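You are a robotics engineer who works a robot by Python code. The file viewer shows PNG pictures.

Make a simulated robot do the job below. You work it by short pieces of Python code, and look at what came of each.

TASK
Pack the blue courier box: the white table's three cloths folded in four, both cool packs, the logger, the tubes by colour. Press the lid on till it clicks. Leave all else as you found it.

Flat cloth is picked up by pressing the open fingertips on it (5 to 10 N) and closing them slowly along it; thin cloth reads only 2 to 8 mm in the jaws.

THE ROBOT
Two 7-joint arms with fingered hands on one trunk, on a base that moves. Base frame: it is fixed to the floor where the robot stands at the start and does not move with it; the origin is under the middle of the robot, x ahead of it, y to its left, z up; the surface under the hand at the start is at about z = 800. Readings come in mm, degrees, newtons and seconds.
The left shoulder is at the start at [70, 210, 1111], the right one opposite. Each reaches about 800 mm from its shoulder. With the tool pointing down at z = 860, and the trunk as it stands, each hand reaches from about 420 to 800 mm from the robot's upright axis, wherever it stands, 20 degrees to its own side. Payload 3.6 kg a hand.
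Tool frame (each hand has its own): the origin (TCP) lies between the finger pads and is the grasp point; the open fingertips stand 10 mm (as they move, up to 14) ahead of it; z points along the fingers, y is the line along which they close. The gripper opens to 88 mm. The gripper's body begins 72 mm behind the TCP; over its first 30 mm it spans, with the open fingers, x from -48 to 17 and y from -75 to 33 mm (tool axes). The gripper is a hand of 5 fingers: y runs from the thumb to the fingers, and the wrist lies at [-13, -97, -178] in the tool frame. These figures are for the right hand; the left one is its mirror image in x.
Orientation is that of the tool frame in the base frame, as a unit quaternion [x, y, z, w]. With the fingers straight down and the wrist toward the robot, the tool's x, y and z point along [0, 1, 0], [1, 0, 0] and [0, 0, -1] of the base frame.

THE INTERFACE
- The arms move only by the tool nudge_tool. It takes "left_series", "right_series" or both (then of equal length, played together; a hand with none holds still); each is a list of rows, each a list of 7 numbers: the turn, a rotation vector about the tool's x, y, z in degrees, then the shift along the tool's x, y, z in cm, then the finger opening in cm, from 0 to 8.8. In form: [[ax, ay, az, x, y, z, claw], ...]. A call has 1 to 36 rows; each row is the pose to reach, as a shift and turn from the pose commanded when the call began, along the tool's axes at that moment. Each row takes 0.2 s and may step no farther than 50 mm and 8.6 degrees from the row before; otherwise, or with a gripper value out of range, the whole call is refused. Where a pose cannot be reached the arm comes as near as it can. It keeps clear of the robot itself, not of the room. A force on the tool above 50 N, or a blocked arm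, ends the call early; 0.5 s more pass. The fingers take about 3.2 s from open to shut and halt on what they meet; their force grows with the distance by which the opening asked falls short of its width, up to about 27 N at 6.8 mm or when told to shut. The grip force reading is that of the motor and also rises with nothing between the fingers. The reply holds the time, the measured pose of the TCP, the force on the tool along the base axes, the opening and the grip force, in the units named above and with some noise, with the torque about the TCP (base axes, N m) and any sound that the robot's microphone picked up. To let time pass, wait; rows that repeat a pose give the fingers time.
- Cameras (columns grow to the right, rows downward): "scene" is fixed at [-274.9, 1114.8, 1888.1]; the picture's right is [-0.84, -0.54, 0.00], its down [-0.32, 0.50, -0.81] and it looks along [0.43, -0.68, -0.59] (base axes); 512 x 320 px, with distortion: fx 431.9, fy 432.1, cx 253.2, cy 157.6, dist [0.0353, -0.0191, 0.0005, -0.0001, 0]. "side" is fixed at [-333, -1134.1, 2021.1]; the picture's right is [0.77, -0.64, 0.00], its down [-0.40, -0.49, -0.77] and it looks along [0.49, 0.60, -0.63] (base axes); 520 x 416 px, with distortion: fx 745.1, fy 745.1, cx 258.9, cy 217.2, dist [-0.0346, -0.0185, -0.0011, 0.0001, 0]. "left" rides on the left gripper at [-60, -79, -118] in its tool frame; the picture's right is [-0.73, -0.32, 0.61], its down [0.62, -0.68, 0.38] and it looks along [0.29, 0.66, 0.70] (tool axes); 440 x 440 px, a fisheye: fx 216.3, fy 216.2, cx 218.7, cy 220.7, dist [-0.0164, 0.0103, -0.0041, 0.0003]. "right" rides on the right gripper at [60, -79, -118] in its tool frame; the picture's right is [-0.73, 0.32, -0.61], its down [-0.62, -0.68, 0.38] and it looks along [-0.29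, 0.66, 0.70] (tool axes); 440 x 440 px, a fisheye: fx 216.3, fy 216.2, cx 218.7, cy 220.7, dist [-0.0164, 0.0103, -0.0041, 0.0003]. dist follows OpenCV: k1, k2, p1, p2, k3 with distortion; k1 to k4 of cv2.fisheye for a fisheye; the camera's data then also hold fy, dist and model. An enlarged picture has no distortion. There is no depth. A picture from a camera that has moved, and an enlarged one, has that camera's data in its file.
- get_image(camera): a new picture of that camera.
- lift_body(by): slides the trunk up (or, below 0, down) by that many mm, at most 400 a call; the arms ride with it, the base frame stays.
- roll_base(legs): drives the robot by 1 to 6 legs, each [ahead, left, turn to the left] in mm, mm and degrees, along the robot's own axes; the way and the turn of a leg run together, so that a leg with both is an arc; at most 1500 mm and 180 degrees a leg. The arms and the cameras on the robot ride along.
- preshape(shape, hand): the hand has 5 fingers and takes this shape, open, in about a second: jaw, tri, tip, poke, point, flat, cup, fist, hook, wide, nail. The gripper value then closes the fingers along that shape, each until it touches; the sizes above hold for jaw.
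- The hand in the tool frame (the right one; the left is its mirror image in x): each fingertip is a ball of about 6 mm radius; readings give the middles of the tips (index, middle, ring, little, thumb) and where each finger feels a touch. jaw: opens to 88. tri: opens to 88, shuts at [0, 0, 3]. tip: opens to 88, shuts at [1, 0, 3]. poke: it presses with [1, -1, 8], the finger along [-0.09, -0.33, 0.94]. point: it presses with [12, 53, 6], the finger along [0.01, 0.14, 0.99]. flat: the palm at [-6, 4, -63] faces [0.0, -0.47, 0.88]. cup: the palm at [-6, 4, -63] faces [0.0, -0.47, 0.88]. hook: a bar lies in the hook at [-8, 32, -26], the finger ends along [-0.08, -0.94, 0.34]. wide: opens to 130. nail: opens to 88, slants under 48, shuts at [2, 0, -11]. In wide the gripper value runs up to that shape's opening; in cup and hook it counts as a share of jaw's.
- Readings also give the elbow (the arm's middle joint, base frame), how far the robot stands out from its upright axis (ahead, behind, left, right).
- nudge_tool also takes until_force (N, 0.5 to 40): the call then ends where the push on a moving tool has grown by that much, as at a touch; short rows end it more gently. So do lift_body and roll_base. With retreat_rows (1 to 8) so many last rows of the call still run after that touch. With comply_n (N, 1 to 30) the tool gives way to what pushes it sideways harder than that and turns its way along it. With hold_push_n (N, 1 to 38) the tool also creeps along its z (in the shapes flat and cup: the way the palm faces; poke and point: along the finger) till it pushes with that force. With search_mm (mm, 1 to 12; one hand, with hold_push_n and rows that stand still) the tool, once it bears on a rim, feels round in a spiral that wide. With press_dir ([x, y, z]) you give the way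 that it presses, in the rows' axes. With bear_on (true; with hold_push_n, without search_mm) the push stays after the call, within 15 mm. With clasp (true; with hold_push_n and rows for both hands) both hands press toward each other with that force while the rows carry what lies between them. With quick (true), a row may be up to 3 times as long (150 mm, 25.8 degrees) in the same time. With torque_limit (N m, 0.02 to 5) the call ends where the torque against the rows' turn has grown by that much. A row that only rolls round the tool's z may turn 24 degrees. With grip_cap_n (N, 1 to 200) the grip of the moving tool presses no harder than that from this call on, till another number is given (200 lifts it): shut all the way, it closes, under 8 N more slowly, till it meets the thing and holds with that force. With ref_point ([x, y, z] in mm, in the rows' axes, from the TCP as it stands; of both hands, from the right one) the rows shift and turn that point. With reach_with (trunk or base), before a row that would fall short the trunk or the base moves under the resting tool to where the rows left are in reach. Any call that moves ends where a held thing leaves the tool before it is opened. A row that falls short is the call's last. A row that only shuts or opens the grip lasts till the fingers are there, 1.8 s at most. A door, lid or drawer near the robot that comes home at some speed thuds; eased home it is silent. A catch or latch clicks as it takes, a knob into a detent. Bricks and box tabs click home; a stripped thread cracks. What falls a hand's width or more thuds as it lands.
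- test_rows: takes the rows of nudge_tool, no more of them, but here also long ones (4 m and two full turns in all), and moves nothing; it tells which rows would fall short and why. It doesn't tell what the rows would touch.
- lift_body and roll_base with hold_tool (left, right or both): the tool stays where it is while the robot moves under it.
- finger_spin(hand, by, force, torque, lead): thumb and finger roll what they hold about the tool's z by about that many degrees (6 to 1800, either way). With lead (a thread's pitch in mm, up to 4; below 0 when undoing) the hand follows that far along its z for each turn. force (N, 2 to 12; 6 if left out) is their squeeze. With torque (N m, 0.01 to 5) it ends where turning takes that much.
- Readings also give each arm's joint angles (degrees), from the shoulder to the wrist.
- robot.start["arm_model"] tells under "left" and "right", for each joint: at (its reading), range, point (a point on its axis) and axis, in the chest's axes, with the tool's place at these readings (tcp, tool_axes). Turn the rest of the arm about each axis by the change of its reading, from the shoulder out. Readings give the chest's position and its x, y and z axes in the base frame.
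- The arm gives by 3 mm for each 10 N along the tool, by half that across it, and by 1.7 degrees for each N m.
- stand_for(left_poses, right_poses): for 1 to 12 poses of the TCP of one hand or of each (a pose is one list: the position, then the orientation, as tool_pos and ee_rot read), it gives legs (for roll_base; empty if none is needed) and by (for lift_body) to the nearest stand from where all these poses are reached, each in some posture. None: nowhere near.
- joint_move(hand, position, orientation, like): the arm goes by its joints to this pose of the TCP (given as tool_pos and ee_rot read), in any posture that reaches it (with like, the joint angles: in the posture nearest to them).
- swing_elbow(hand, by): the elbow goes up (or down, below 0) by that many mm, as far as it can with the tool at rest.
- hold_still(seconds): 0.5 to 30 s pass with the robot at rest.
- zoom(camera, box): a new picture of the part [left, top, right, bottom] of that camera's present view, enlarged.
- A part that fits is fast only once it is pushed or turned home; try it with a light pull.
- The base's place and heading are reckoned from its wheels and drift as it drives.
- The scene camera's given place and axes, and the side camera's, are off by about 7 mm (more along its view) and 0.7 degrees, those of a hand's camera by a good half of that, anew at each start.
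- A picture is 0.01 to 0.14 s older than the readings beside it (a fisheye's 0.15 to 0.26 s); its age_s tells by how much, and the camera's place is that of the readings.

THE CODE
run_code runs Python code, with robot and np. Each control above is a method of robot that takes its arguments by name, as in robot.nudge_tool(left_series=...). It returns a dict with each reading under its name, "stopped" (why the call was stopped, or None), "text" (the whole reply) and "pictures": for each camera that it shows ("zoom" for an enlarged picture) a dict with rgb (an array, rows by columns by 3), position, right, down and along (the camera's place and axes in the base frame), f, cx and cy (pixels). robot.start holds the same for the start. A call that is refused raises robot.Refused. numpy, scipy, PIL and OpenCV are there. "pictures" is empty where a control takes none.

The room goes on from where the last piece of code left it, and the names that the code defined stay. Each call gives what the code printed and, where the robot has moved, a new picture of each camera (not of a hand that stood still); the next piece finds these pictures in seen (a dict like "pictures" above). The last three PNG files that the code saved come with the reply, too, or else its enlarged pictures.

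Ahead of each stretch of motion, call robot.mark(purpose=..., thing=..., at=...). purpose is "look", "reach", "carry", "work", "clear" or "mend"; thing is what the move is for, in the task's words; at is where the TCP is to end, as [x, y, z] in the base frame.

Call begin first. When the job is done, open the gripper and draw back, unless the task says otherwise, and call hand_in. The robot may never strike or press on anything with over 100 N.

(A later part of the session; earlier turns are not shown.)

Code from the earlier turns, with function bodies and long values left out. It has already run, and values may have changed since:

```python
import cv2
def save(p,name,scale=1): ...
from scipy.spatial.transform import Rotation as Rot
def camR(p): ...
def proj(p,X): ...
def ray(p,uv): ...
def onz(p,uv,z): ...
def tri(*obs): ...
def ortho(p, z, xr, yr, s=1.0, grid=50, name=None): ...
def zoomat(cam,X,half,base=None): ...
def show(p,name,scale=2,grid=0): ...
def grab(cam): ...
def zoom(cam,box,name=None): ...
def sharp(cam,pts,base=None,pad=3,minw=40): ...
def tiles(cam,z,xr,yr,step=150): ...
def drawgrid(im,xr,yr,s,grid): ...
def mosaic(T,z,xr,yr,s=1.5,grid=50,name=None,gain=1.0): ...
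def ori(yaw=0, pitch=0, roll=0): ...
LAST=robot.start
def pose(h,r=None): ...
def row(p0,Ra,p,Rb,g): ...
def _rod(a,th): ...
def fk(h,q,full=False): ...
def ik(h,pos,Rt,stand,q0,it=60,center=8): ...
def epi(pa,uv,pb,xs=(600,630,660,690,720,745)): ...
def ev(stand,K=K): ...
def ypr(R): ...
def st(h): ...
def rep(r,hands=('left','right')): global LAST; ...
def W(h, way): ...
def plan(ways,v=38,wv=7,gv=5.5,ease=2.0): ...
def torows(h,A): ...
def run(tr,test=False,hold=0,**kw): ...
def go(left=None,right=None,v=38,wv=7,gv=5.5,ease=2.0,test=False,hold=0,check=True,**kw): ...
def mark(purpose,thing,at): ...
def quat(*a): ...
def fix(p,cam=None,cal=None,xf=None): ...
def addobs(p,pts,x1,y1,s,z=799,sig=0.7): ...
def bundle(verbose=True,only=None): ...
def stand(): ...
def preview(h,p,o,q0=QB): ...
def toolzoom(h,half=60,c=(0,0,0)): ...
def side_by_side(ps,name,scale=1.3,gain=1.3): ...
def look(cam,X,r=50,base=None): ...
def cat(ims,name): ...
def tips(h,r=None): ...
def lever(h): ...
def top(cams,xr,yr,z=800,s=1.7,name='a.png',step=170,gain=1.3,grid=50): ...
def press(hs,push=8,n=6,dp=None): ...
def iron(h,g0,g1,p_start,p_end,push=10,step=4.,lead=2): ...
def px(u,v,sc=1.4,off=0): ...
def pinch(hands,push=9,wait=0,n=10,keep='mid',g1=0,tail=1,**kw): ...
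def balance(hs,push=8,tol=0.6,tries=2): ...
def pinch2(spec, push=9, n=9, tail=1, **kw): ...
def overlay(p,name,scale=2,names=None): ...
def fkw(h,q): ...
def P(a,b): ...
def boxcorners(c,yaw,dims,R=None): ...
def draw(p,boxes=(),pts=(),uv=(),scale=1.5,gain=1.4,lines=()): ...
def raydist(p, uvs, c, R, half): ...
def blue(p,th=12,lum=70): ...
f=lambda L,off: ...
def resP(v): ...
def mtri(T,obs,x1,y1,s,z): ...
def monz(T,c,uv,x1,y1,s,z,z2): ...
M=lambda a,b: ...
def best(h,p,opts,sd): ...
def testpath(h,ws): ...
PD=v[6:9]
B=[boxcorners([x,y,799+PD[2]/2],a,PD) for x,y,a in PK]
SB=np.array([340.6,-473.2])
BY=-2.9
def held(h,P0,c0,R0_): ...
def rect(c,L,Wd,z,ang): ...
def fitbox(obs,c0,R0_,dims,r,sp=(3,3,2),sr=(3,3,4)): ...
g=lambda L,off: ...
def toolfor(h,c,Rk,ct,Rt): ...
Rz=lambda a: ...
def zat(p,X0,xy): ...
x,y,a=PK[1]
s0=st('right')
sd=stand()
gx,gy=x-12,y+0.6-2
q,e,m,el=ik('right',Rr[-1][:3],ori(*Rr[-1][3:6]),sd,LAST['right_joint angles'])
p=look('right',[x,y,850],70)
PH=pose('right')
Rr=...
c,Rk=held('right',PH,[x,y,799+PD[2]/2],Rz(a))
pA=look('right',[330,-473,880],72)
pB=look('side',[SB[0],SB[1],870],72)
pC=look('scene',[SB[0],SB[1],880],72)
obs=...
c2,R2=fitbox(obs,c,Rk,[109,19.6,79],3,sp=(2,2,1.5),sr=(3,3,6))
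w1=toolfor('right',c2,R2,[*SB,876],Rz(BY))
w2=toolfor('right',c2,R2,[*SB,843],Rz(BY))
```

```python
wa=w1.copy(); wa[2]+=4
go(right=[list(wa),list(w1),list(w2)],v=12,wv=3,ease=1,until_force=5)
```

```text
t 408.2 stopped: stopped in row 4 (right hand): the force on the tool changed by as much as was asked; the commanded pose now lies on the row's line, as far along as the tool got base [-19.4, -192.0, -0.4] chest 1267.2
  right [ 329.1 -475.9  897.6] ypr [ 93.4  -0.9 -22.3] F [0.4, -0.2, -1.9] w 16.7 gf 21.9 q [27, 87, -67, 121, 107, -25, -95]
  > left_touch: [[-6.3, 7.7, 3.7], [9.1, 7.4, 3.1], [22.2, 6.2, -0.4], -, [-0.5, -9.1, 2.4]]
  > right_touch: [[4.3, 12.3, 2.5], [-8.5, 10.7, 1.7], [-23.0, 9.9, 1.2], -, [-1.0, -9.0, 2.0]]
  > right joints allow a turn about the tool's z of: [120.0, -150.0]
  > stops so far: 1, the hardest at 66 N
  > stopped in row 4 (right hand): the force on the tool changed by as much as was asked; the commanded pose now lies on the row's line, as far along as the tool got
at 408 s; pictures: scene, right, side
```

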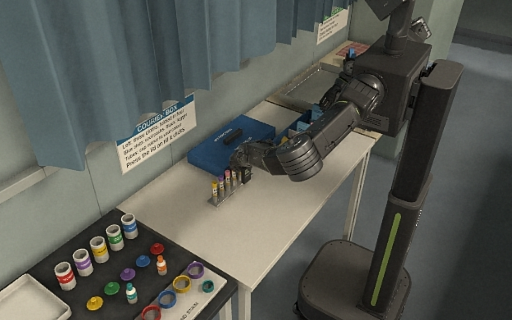

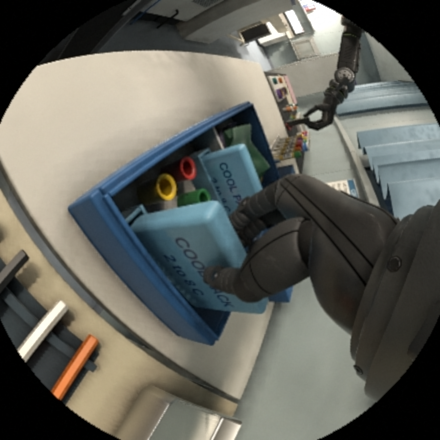

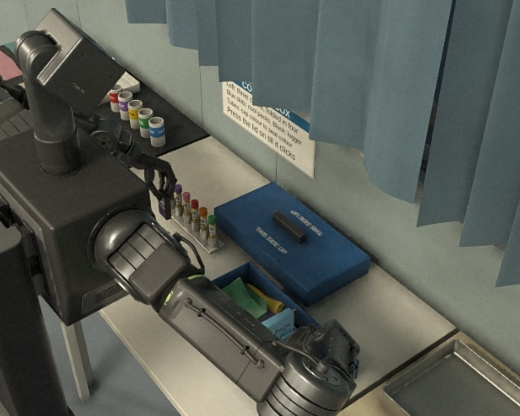

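```python
print(LAST['right_wrist_torque'])
pA=look('right',[330,-473,870],72); pC=look('scene',[385,-473,845],35); pD=look('right',[290,-470,836],22)
cat([draw(pA,lines=[rect(SB,114,23,832.7,BY)],scale=2.1,gain=1.6),draw(pD,lines=[rect(SB,114,23,832.7,BY)],scale=1.0,gain=1.8),draw(pC,lines=[rect(SB,114,23,832.7,BY)],scale=1.0,gain=1.6)],'c.png')
```

```text
[0.03, 0.04, 0.02]
at 408 s; pictures: c.png
```

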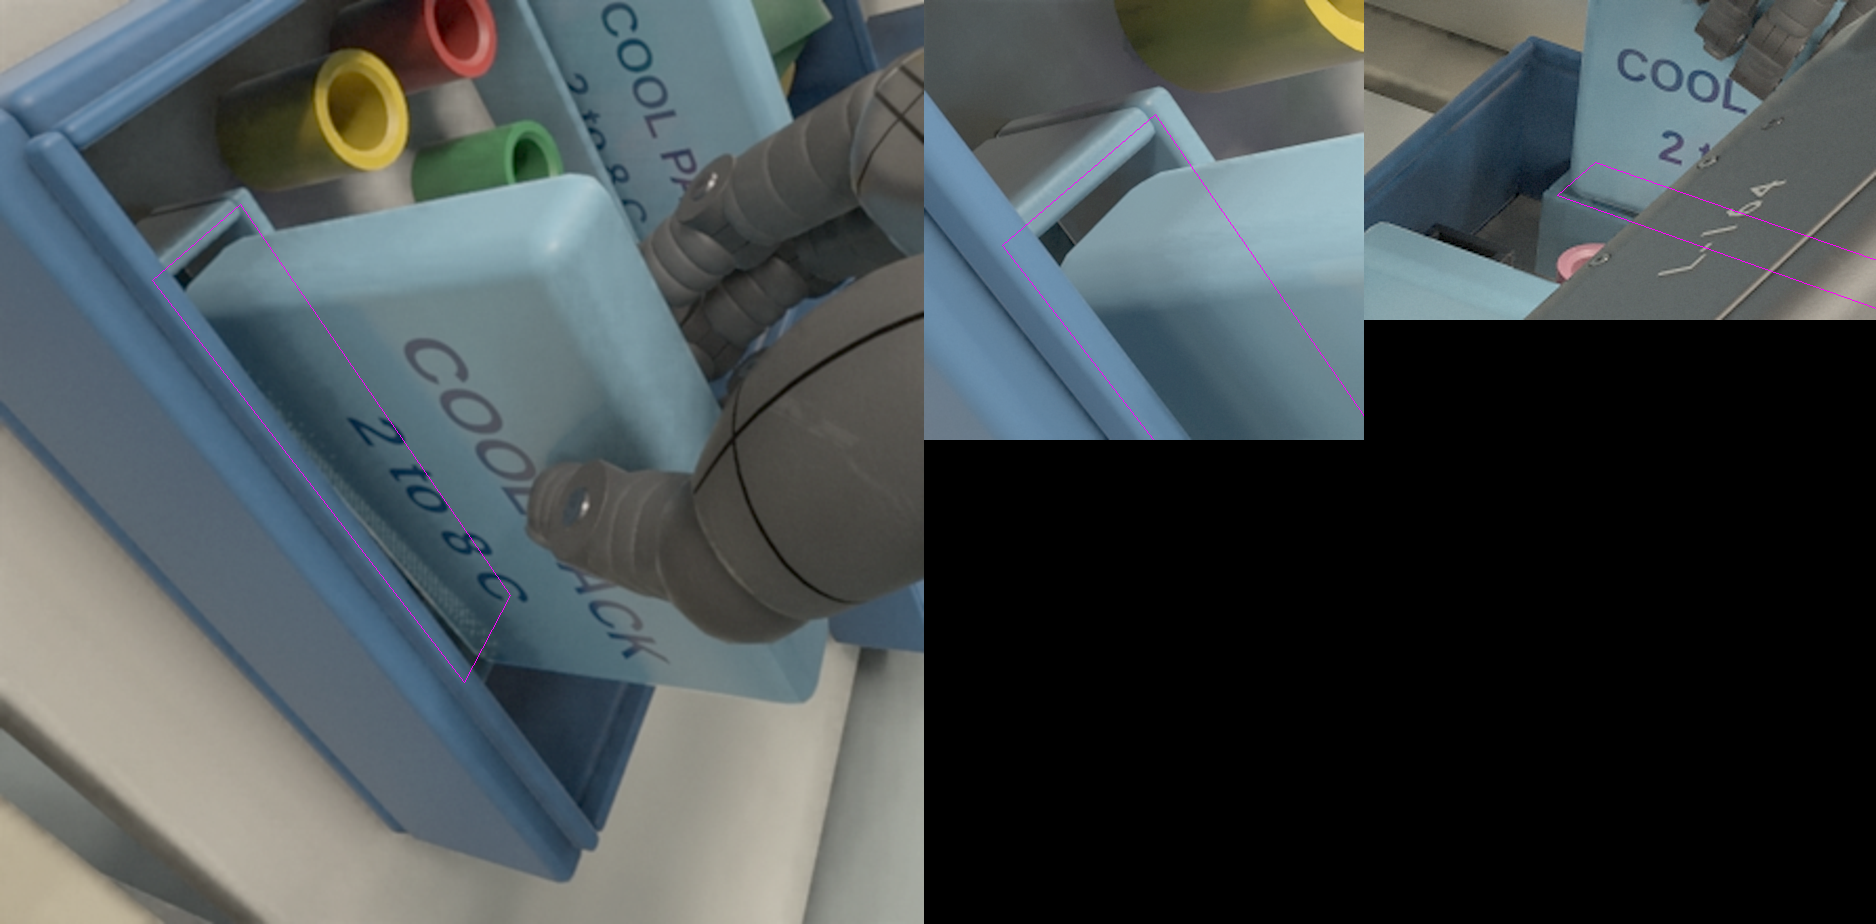

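```python
pC=look('scene',[392,-468,845],20)
c,Rk=np.array([*SB,873.4]),Rz(BY)
obs=[(pA,g([(280,229),(420,201),(540,177),(610,207),(660,296),(710,386),(205,262),(380,545),(440,618),(520,665),(650,682),(780,701),(818,680)],0),0.3)]
c2,R2=fitbox(obs,c,Rk,[109,19.6,79],3,sp=(2,2,1.5),sr=(3,3,3))
print(c2,Rot.from_matrix(R2).as_euler('zyx',degrees=True))
cat([draw(p,[boxcorners(c2,0,[109,19.6,79],R2)],lines=[rect(SB,114,23,832.7,BY)],scale=sc,gain=1.6) for p,sc in ((pA,2.1),(pC,1.8))],'c.png')
cat([draw(pC,scale=2,gain=1.6),draw(look('right',[393,-480,836],16),scale=1.6,gain=1.8)],'b.png')
```

```text
d [-0.5 -1.4  1.2 -0.8 -0.1  4. ] sd [0.4 0.5 0.4 0.4 0.3 0.4] res [ 0.1 -0.2 -0.3 -1.   0.1  1.1  0.5 -1.5  1.3  0.3 -0.4  0.1  0.2]
[ 340.1 -474.6  874.6] [ 1.1 -0.1 -0.8]
at 408 s; pictures: c.png, b.png
```

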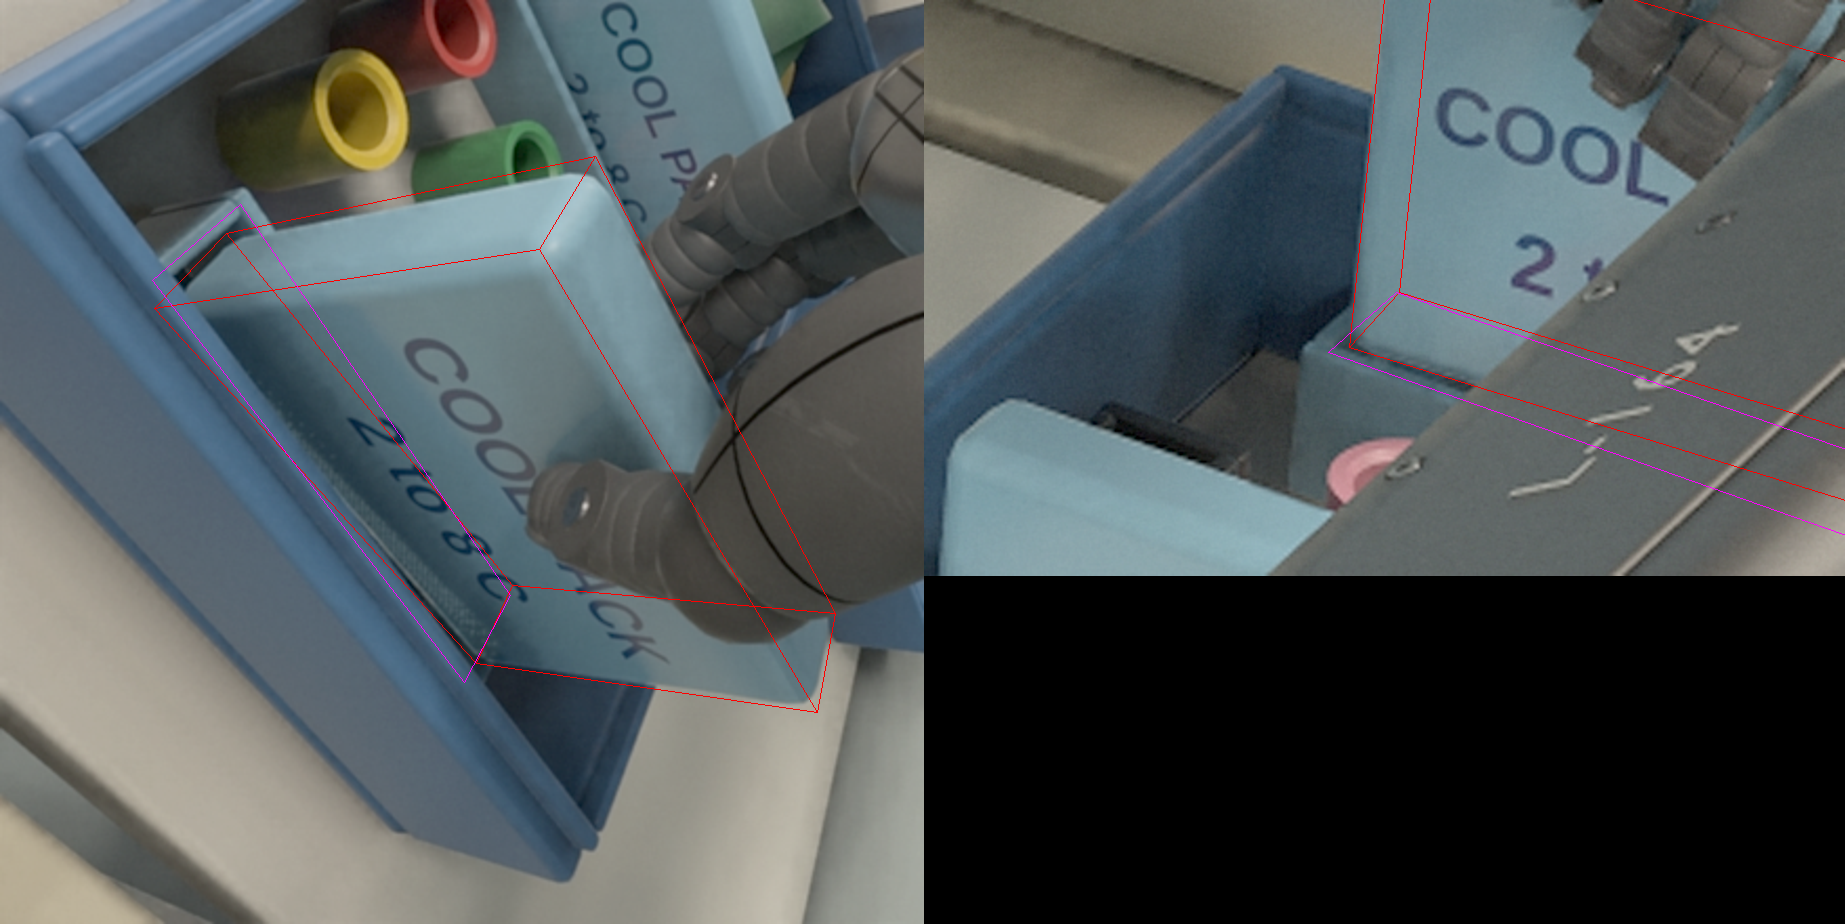

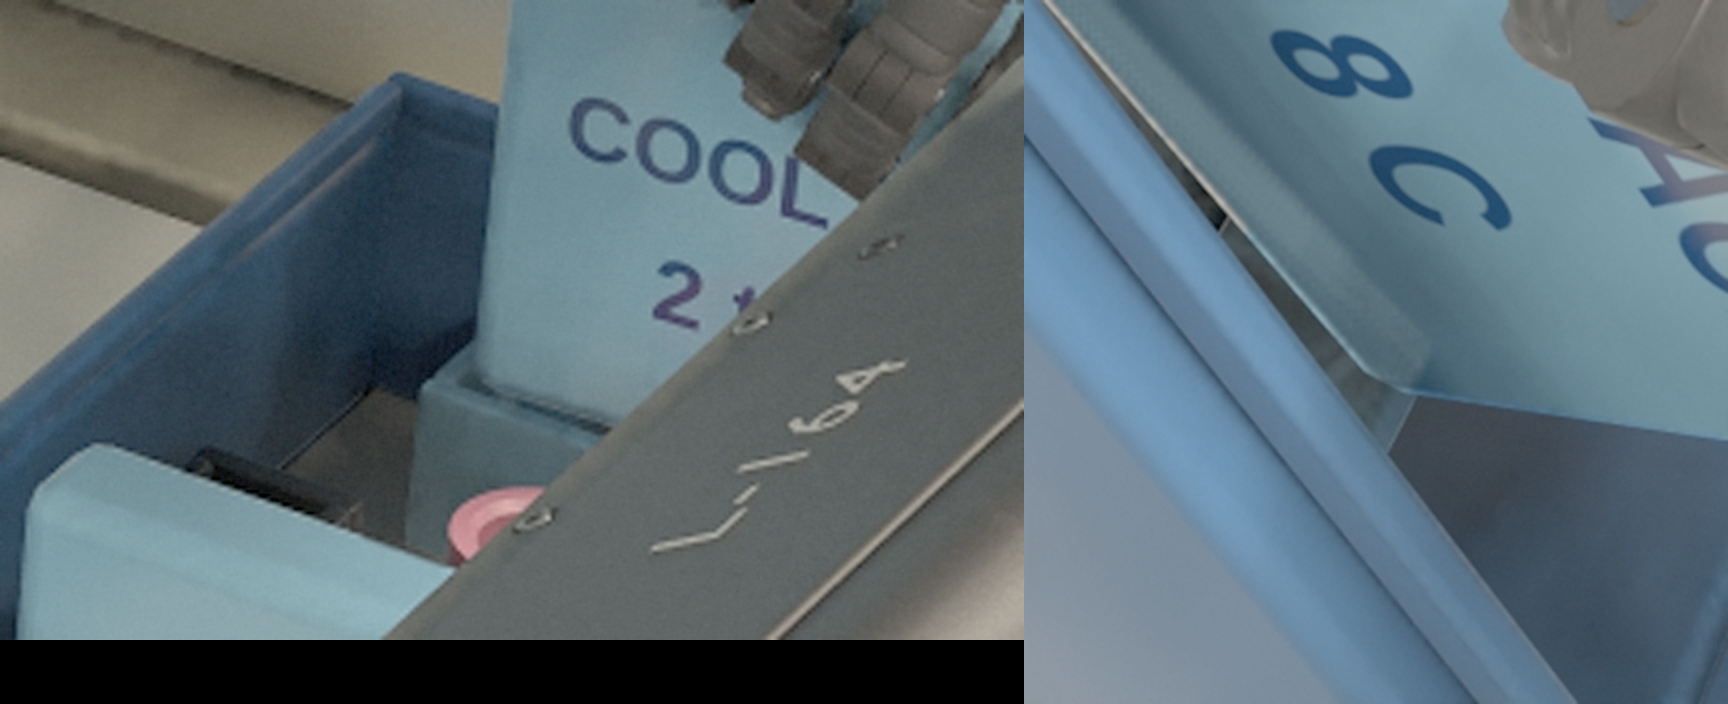

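```python
def snap(p,pts_dirs,sc,w=5):
    # refine hand-picked points to the strongest colour edge along the local normal
    a=cv2.GaussianBlur(p['rgb'].astype(np.float32),(0,0),0.8); out=[]
    for (P,Q,n) in pts_dirs:
        P=np.array(px(*P,sc)); Q=np.array(px(*Q,sc)); t=(Q-P)/np.linalg.norm(Q-P); nr=np.array([-t[1],t[0]])
        for k in np.linspace(0,1,n):
            c_=P+k*(Q-P); ss=np.arange(-w,w+.01,.25)
            prof=np.mean([cv2.remap(a,(c_[0]+ss*nr[0]+j*t[0]).astype(np.float32)[None],(c_[1]+ss*nr[1]+j*t[1]).astype(np.float32)[None],cv2.INTER_LINEAR)[0] for j in range(-3,4)],0)
            gr=np.linalg.norm(prof[4:]-prof[:-4],axis=1); out.append(tuple(c_+ss[2+gr.argmax()]*nr))
    return out
pE=look('right',[335,-473,874],56); 
cat([draw(pE,[boxcorners(c2,0,[109,19.6,79],R2)],scale=2.4,gain=1.6)],'c.png')
```

```text
at 408 s; pictures: c.png
```

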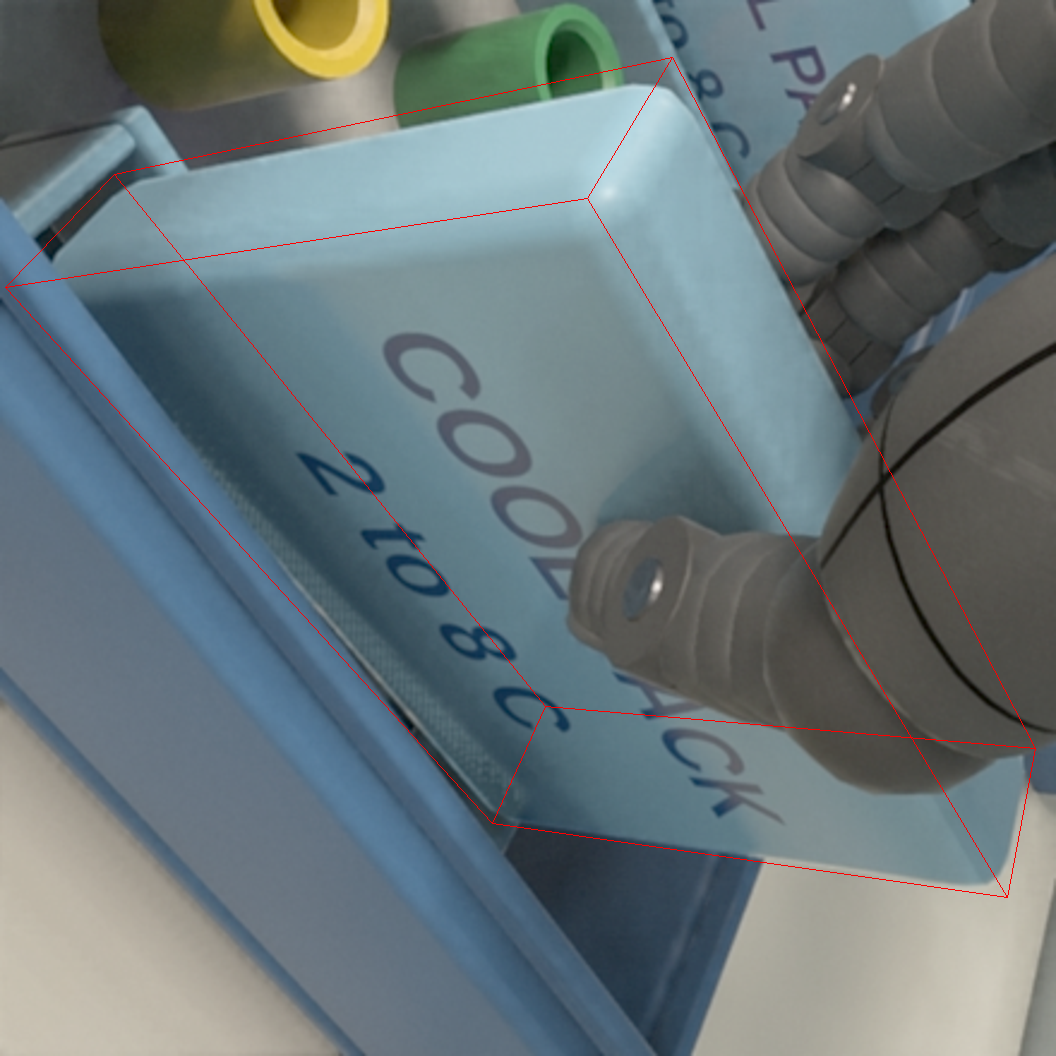

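```python
s0=st('right')
wa=[329.0,-474.1,898.5,91.2,-0.9,-22.3]; wb=[329.0,-474.1,866.5,91.2,-0.9,-22.3]
go(right=[wa,[*wa[:2],896,*wa[3:]],wb],v=10,wv=1.5,ease=1,until_force=4)
print(LAST['right_wrist_torque'])
```

```text
t 409.6 stopped: stopped in row 4 (right hand): the force on the tool changed by as much as was asked; the commanded pose now lies on the row's line, as far along as the tool got base [-19.4, -192.0, -0.4] chest 1267.2
  right [ 329.2 -474.   897.2] ypr [ 91.6  -0.9 -22.1] F [0.5, -1.0, -1.4] w 16.7 gf 21.9 q [27, 87, -67, 122, 104, -24, -91]
  > left_touch: [[-6.3, 7.8, 3.6], [9.6, 7.0, 3.1], [22.5, 6.2, -0.6], -, [0.0, -9.0, 1.9]]
  > right_touch: [[5.6, 11.1, 2.8], [-8.9, 11.2, 2.3], [-22.0, 10.7, 0.1], -, [-1.9, -9.1, 2.3]]
  > right joints allow a turn about the tool's z of: [20.0, -150.0]
  > stops so far: 1, the hardest at 66 N
  > stopped in row 4 (right hand): the force on the tool changed by as much as was asked; the commanded pose now lies on the row's line, as far along as the tool got
[0.17, 0.05, 0.07]
at 410 s; pictures: scene, side
```

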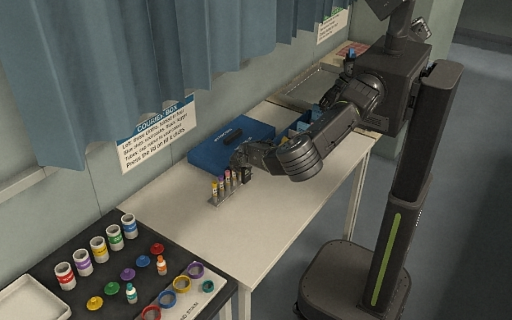

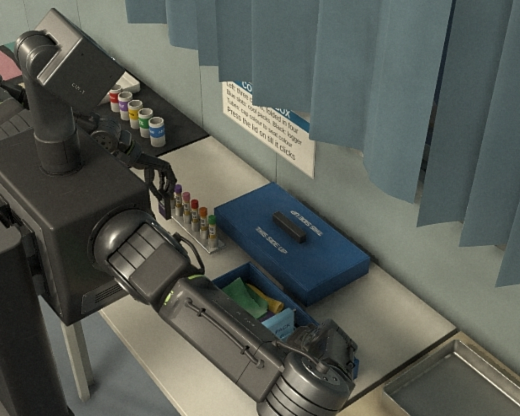

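```python
pD=look('right',[288,-468,834],16); pF=look('right',[393,-482,836],16); pC=look('scene',[392,-468,840],12)
Ls=[rect(SB,114,23,832.7,BY)]
cat([draw(pD,lines=Ls,scale=1.4,gain=1.8),draw(pF,lines=Ls,scale=1.4,gain=1.8),draw(pC,lines=Ls,scale=1.3,gain=1.8)],'c.png')
pE=look('right',[335,-473,874],56); cat([draw(pE,lines=Ls,scale=2.4,gain=1.6)],'b.png')
```

```text
at 410 s; pictures: c.png, b.png
```

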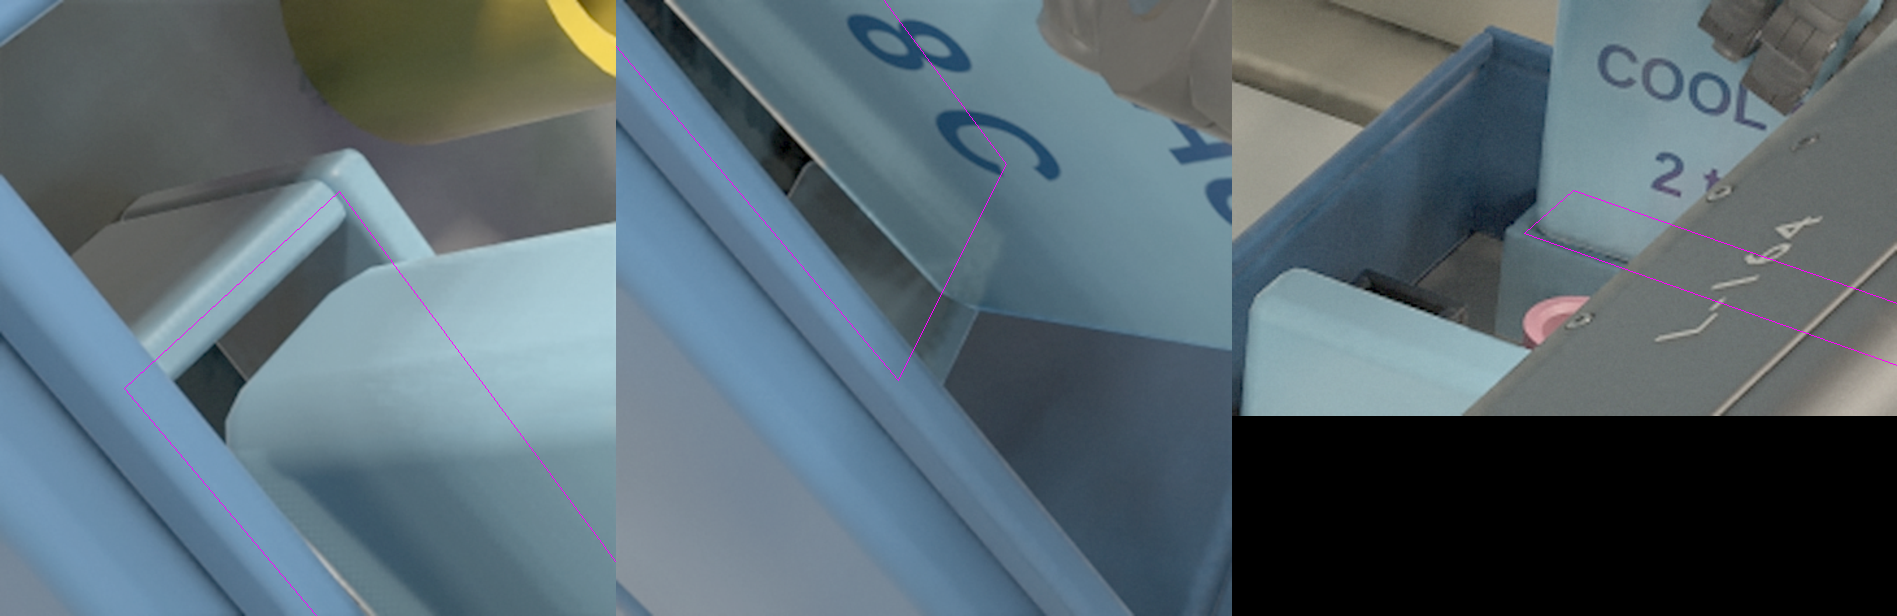

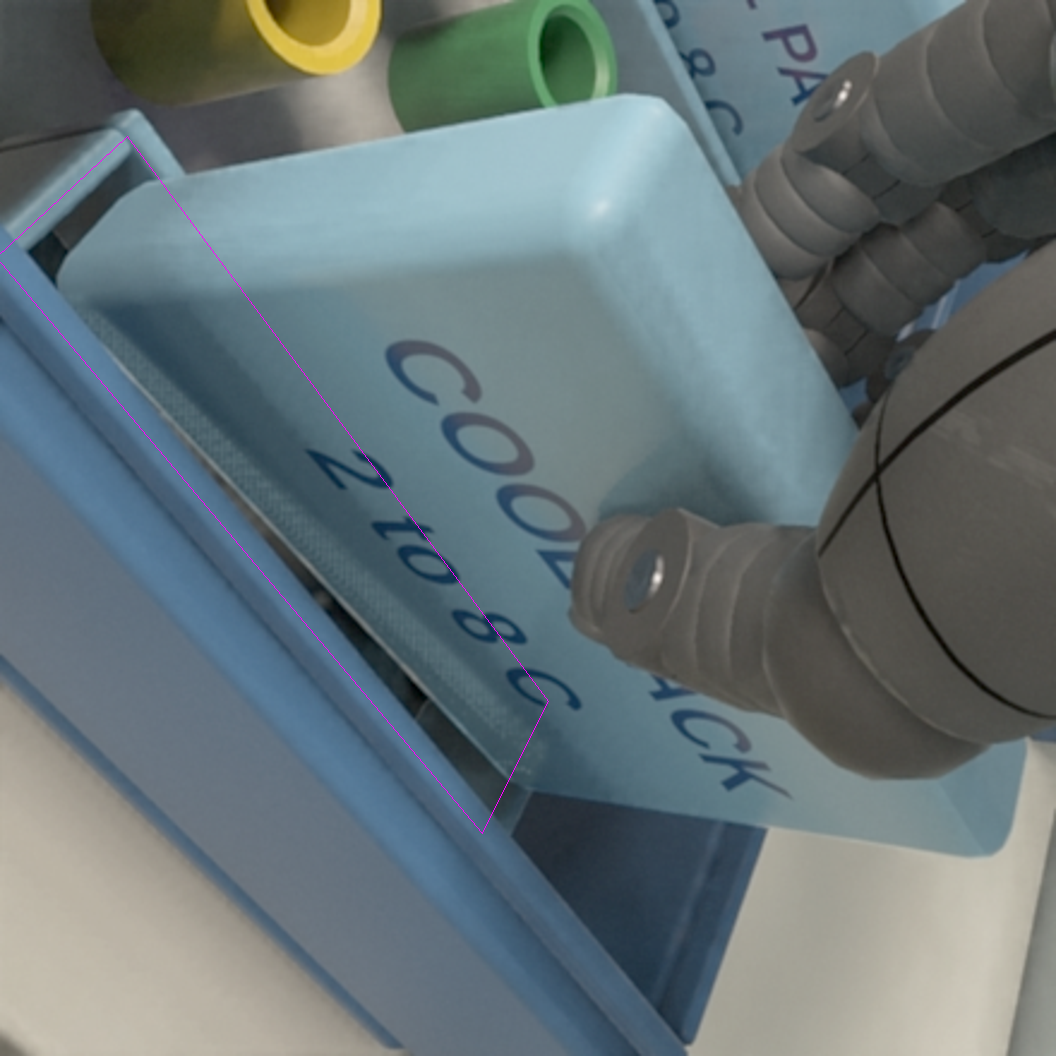

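```python
uv=snap(pE,[((200,173),(590,98),6),((700,140),(850,420),6),((80,243),(125,197),3),((130,372),(490,757),7),((560,795),(950,853),6),((1008,830),(1022,775),3)],2.4,w=4)
c,Rk=np.array([*SB,873.4]),Rz(BY)
for dims,r in (([109,19.6,79],3),([110,20,80],4),([110,20,80],5)):
    c2,R2=fitbox([(pE,uv,0.2)],c,Rk,dims,r,sp=(3,3,3),sr=(4,4,5)); print(dims,r,c2,Rot.from_matrix(R2).as_euler('zyx',degrees=True), 'ends',[ (Rz(-BY)@(c2+R2@np.array([s*55,0,-40])-np.r_[SB,832.7])).round(1) for s in(-1,1)])
cat([draw(pE,[boxcorners(c2,0,dims,R2)],uv=uv,lines=Ls,scale=2.4,gain=1.6)],'b.png')
```

```text
d [ 1.1  0.9  0.8  0.5 -0.3  3.6] sd [0.2 0.2 0.2 0.2 0.1 0.1] res [-0.  -0.2 -0.3 -0.3 -0.4 -0.5 -0.2  0.  -0.1 -0.3 -0.2 -0.7  0.8  0.9
  0.2 -3.7 -3.4 -0.2 -0.   0.3  0.5  0.7  0.7  0.2  0.1 -1.1 -1.3 -0.5
  0.5  0.5  0.6]
[109, 19.6, 79] 3 [ 341.7 -472.2  874.2] [ 0.7 -0.3  0.5] ends [array([-53.6,  -2.1,   1.2]), array([56.2,  4.8,  1.8])]
d [ 1.7  1.4  0.2  0.4 -0.3  3.5] sd [0.1 0.2 0.2 0.1 0.1 0.1] res [ 0.2  0.  -0.1 -0.3 -0.4 -0.6 -0.3 -0.1 -0.1 -0.2 -0.  -0.4  0.6  0.6
  0.  -3.1 -2.8  0.2  0.1  0.4  0.4  0.3  0.6  0.2  0.2 -0.9 -1.4 -0.3
  0.2  0.4  0.6]
[110, 20, 80] 4 [ 342.3 -471.8  873.6] [ 0.5 -0.3  0.4] ends [array([-53.1,  -1.5,   0.6]), array([56.7,  5.1,  1.2])]
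d [ 1.   0.9  0.9  0.2 -0.2  3.3] sd [0.1 0.2 0.2 0.1 0.1 0.1] res [ 0.4  0.2  0.1 -0.1 -0.3 -0.5 -0.5 -0.2 -0.1 -0.1  0.2 -0.   0.1  0.2
 -0.3 -1.9 -2.   0.9  0.6  0.7  0.4  0.1  0.2 -0.1  0.1 -0.9 -1.   0.2
  0.2  0.2  0.4]
[110, 20, 80] 5 [ 341.6 -472.3  874.3] [ 0.4 -0.2  0.2] ends [array([-53.8,  -2.1,   1.4]), array([56.1,  4.3,  1.8])]
at 410 s; pictures: b.png
```

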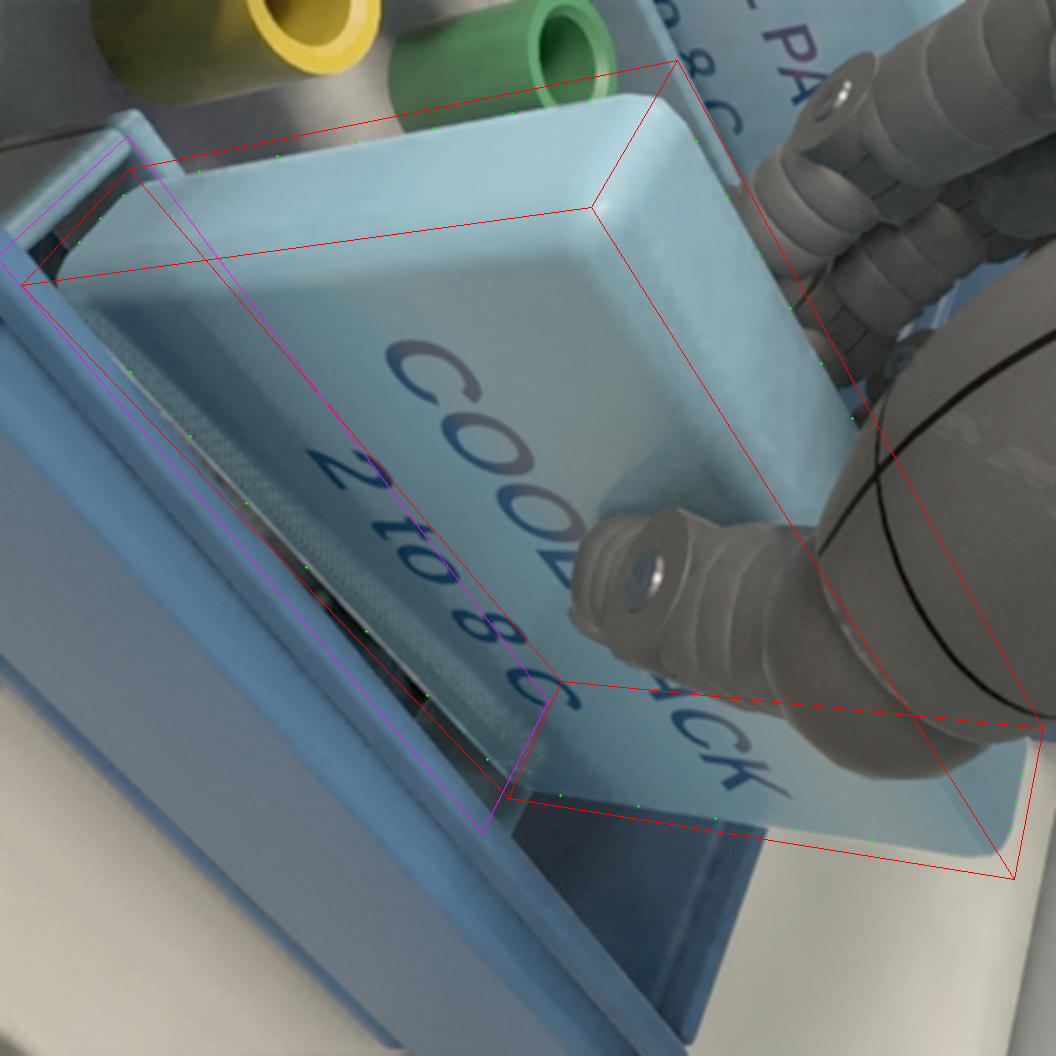

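```python
Ry=lambda a:Rot.from_euler('y',a,degrees=True).as_matrix()
def pk(tilt,d,dx=0.7):
    R=Rz(BY)@Ry(-tilt); corner=np.r_[SB,832.7-d]+Rz(BY)@np.array([-55+dx,0,0]); return list(toolfor('right',c2,R2,corner+R@np.array([55,0,40]),R))
ws=[pk(1.5,-3.5),pk(3,-2),pk(3,5),pk(2,12),pk(0,20),pk(0,29)]
print(np.round(ws,1))
go(right=ws,v=7,wv=1.6,ease=1,until_force=4.5)
print(LAST['right_wrist_torque'])
```

```text
[[ 327.2 -474.1  900.3   88.3   -1.1  -23.4]
 [ 325.5 -474.   899.8   88.2   -1.1  -24.9]
 [ 325.5 -474.   892.8   88.2   -1.1  -24.9]
 [ 326.7 -474.   885.1   88.3   -1.1  -23.9]
 [ 328.9 -474.2  875.7   88.3   -1.1  -21.9]
 [ 328.9 -474.2  866.7   88.3   -1.1  -21.9]]
t 411.4 stopped: stopped in row 6 (right hand): the force on the tool changed by as much as was asked; the commanded pose now lies on the row's line, as far along as the tool got base [-19.3, -192.0, -0.4] chest 1267.3
  right [ 325.2 -474.   898.5] ypr [ 88.   -1.  -24.9] F [0.9, -0.5, -0.9] w 16.7 gf 21.9 q [25, 89, -69, 124, 96, -17, -84]
  > left_touch: [[-5.5, 8.0, 4.0], [8.7, 6.6, 3.6], [22.7, 5.5, 0.8], -, [-0.4, -8.9, 2.0]]
  > right_touch: [[4.9, 12.3, 2.8], [-9.0, 10.7, 1.2], [-22.5, 9.1, -0.3], -, [-0.8, -9.5, 2.1]]
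  > right joints allow a turn about the tool's z of: [10.0, -150.0]
  > stops so far: 1, the hardest at 66 N
  > stopped in row 6 (right hand): the force on the tool changed by as much as was asked; the commanded pose now lies on the row's line, as far along as the tool got
[0.12, 0.1, 0.08]
at 411 s; pictures: scene, right, side
```

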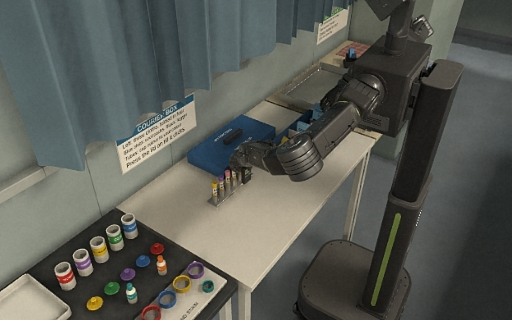

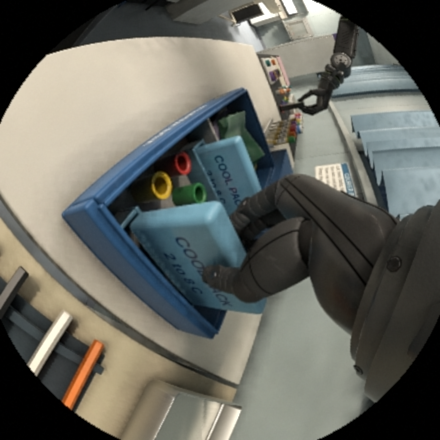

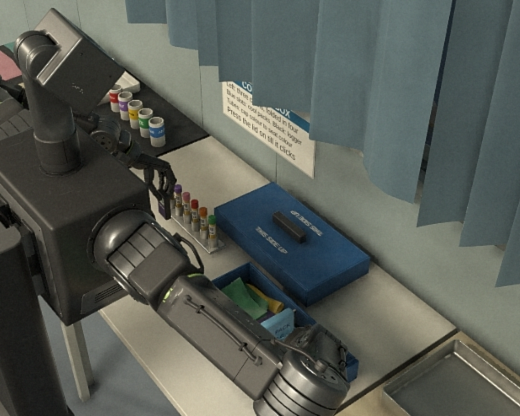

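```python
def packfit(c,Rk,dims=[110,20,80],r=5,name='b.png',slot=SB):
    pE=look('right',c+np.array([-5,0,0]),56)
    h=np.array(dims)/2; k=r*0.29
    segs=[((-h[0]+k,h[1]-k,-30),(-h[0]+k,h[1]-k,30),6),((-46,h[1]-k,h[2]-k),(-14,h[1]-k,h[2]-k),5),((-h[0]+k,-4,-h[2]+k),(-h[0]+k,4,-h[2]+k),3),
          ((-40,-h[1]+k,-h[2]+k),(45,-h[1]+k,-h[2]+k),8),((h[0]-k,-h[1]+k,-25),(h[0]-k,-h[1]+k,30),6),((h[0]-k,-4,h[2]-k),(h[0]-k,2,h[2]-k),2)]
    for w in (12,4):
        S=[(*[tuple(u) for u in proj(pE,np.array([c+Rk@np.array(a),c+Rk@np.array(b)]))],n) for a,b,n in segs]
        uv=snap(pE,S,1.0,w=w)
        c,Rk=fitbox([(pE,uv,0.2)],c,Rk,dims,r,sp=(3,3,3),sr=(4,4,5))
    print(c,Rot.from_matrix(Rk).as_euler('zyx',degrees=True),'ends',[(Rz(-BY)@(c+Rk@np.array([s*55,0,-40])-np.r_[slot,832.7])).round(1) for s in(-1,1)])
    cat([draw(pE,[boxcorners(c,0,dims,Rk)],uv=uv,lines=[rect(slot,114,23,832.7,BY)],scale=2.2,gain=1.6),draw(look('right',[288,-470,834],16),lines=Ls,scale=1.8,gain=1.8)],name)
    return c,Rk
c3,R3=packfit(np.array([339,-473,874.5]),Rz(-5)@Ry(-3))
```

```text
d [-1.5  0.3  1.   0.9  1.9  0. ] sd [0.1 0.1 0.2 0.1 0.1 0.1] res [ 0.4  0.4  0.1  0.1  0.1 -0.2 -0.3  0.2  0.1  0.1  0.3 -0.2 -0.3 -0.3
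  0.4  0.3  0.2  0.3 -0.2 -0.3 -0.3 -0.4  0.4  0.1  0.9 -1.2 -0.2  0.5
 -0.5 -0.1]
d [ 0.1  0.1 -0.1 -0.   0.  -0.1] sd [0.2 0.1 0.2 0.1 0.1 0.1] res [ 0.3  0.3 -0.1 -0.1 -0.1 -0.1 -0.3 -0.2  0.   0.4  0.1 -0.2  0.1 -0.1
 -2.5  0.7  0.3  0.3  0.3 -0.2 -0.2 -0.3  0.2  0.2  0.8 -1.1 -0.4  0.3
 -0.4  0.3]
[ 337.6 -472.7  875.4] [-5.1 -1.   0.7] ends [array([-57.3,   3. ,   1.7]), array([52.6, -1.2,  3.6])]
at 411 s; pictures: b.png
```

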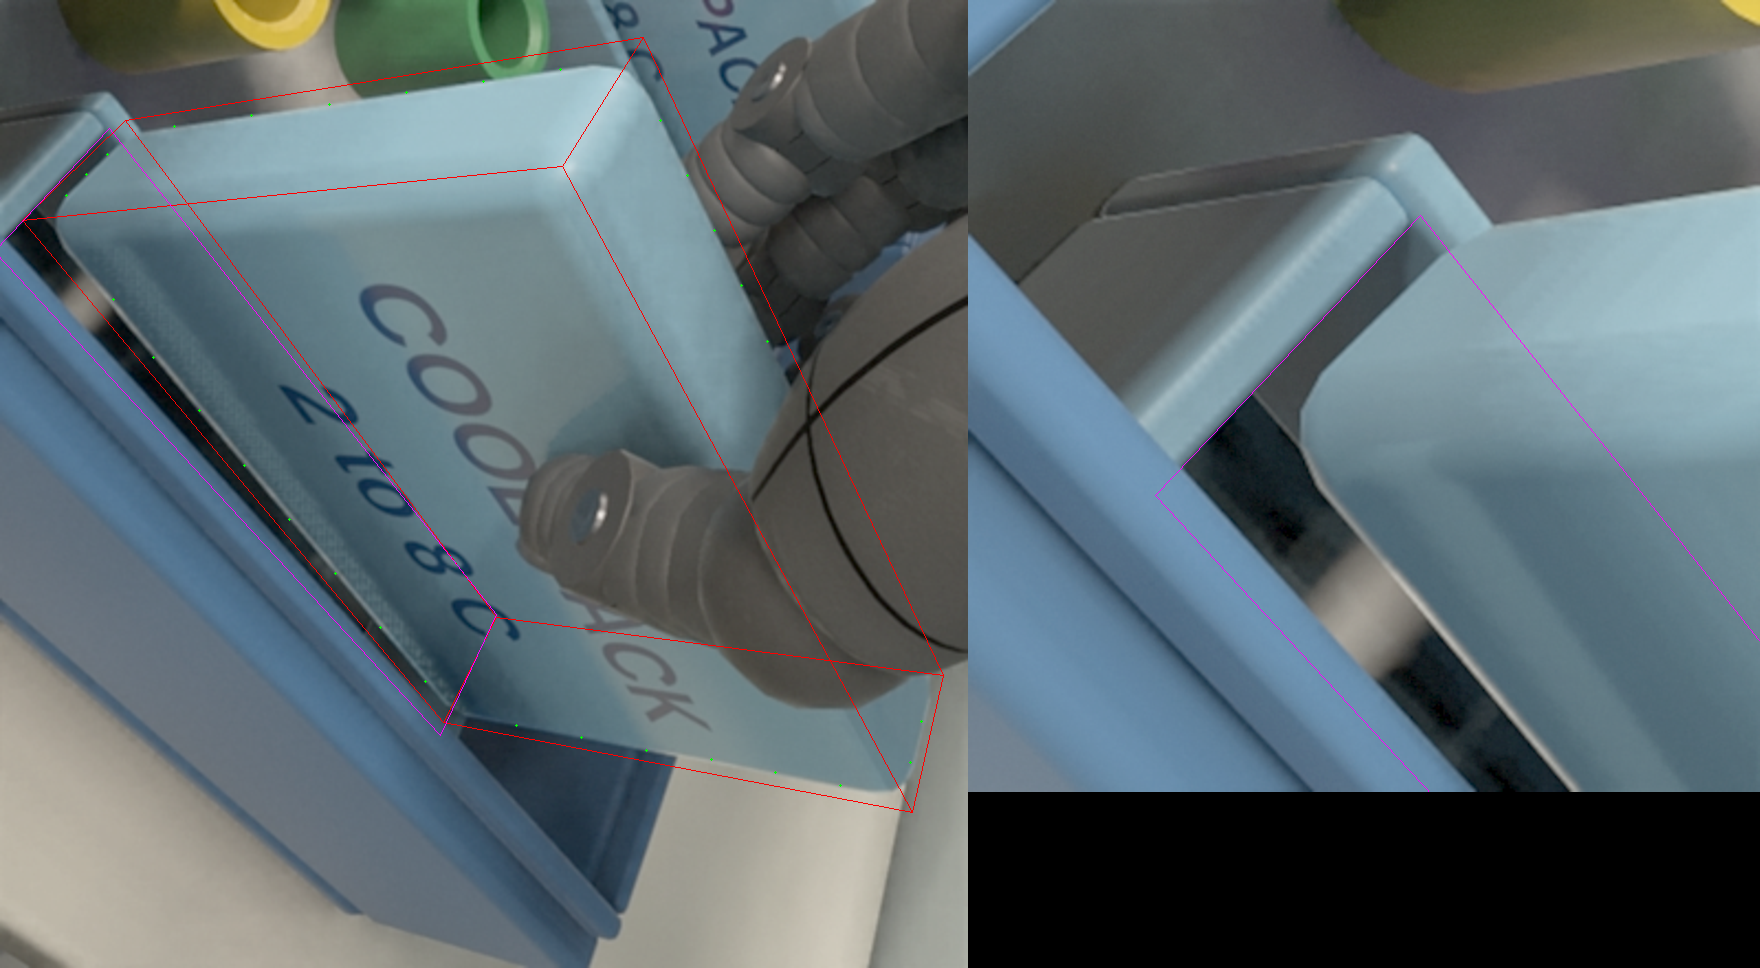

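```python
c2,R2=c3,R3
ws=[list(st('right')[:6]+np.array([0.3,0,2.5,0,0,0])),pk(1.5,-4,dx=0.0)]
print(np.round(ws,1))
P0=pose('right')
go(right=ws,v=7,wv=1.6,ease=1)
c,Rk=held('right',P0,c2,R2)
c3,R3=packfit(c,Rk)
```

```text
[[ 325.5 -474.   901.    88.    -1.   -24.9]
 [ 327.  -474.6  901.2   90.2   -1.8  -25.4]]
t 412.4 stopped: None base [-19.4, -192.0, -0.4] chest 1267.3
  right [ 325.9 -474.4  900.7] ypr [ 89.9  -2.1 -25.4] F [0.6, -0.9, -2.1] w 16.7 gf 22.2 q [25, 89, -68, 125, 96, -18, -84]
  > left_touch: [[-6.1, 7.6, 4.1], [9.0, 7.3, 2.5], [23.0, 5.8, 0.3], -, [0.2, -8.8, 2.2]]
  > right_touch: [[5.2, 11.7, 2.5], [-8.4, 10.9, 1.6], [-22.0, 10.3, 0.6], -, [-0.9, -9.0, 2.5]]
  > right joints allow a turn about the tool's z of: [10.0, -140.0]
  > stops so far: 1, the hardest at 66 N
d [ 0.3 -0.4  0.2 -0.4 -1.7 -0.9] sd [0.1 0.1 0.2 0.2 0.1 0.1] res [ 0.2 -0.   0.1  0.1 -0.1 -0.2  0.2 -0.2 -0.3  0.3  0.2  0.1 -0.1 -0.2
 -2.1  0.6  0.7  0.5  0.2 -3.5 13.7 -4.   0.3 -0.1  1.  -1.4  0.1  0.1
 -0.2 -0.1]
d [-0.  -0.   0.   0.1  0.   0.1] sd [0.1 0.1 0.2 0.2 0.1 0.1] res [ 0.   0.1  0.1  0.4  0.1 -0.2  0.2 -0.1 -0.1  0.1  0.1 -0.  -0.3  0.1
 -2.1  0.9  0.6  0.6  0.8 -3.4  0.2 -3.5  0.3  0.2  1.2 -1.1 -0.1  0.5
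 -0.3 -0.3]
[ 338.7 -473.5  877.9] [-4.1 -3.3 -0.8] ends [array([-54.4,   0.3,   2. ]), array([55.4, -2. ,  8.4])]
at 412 s; pictures: scene, side, b.png
```

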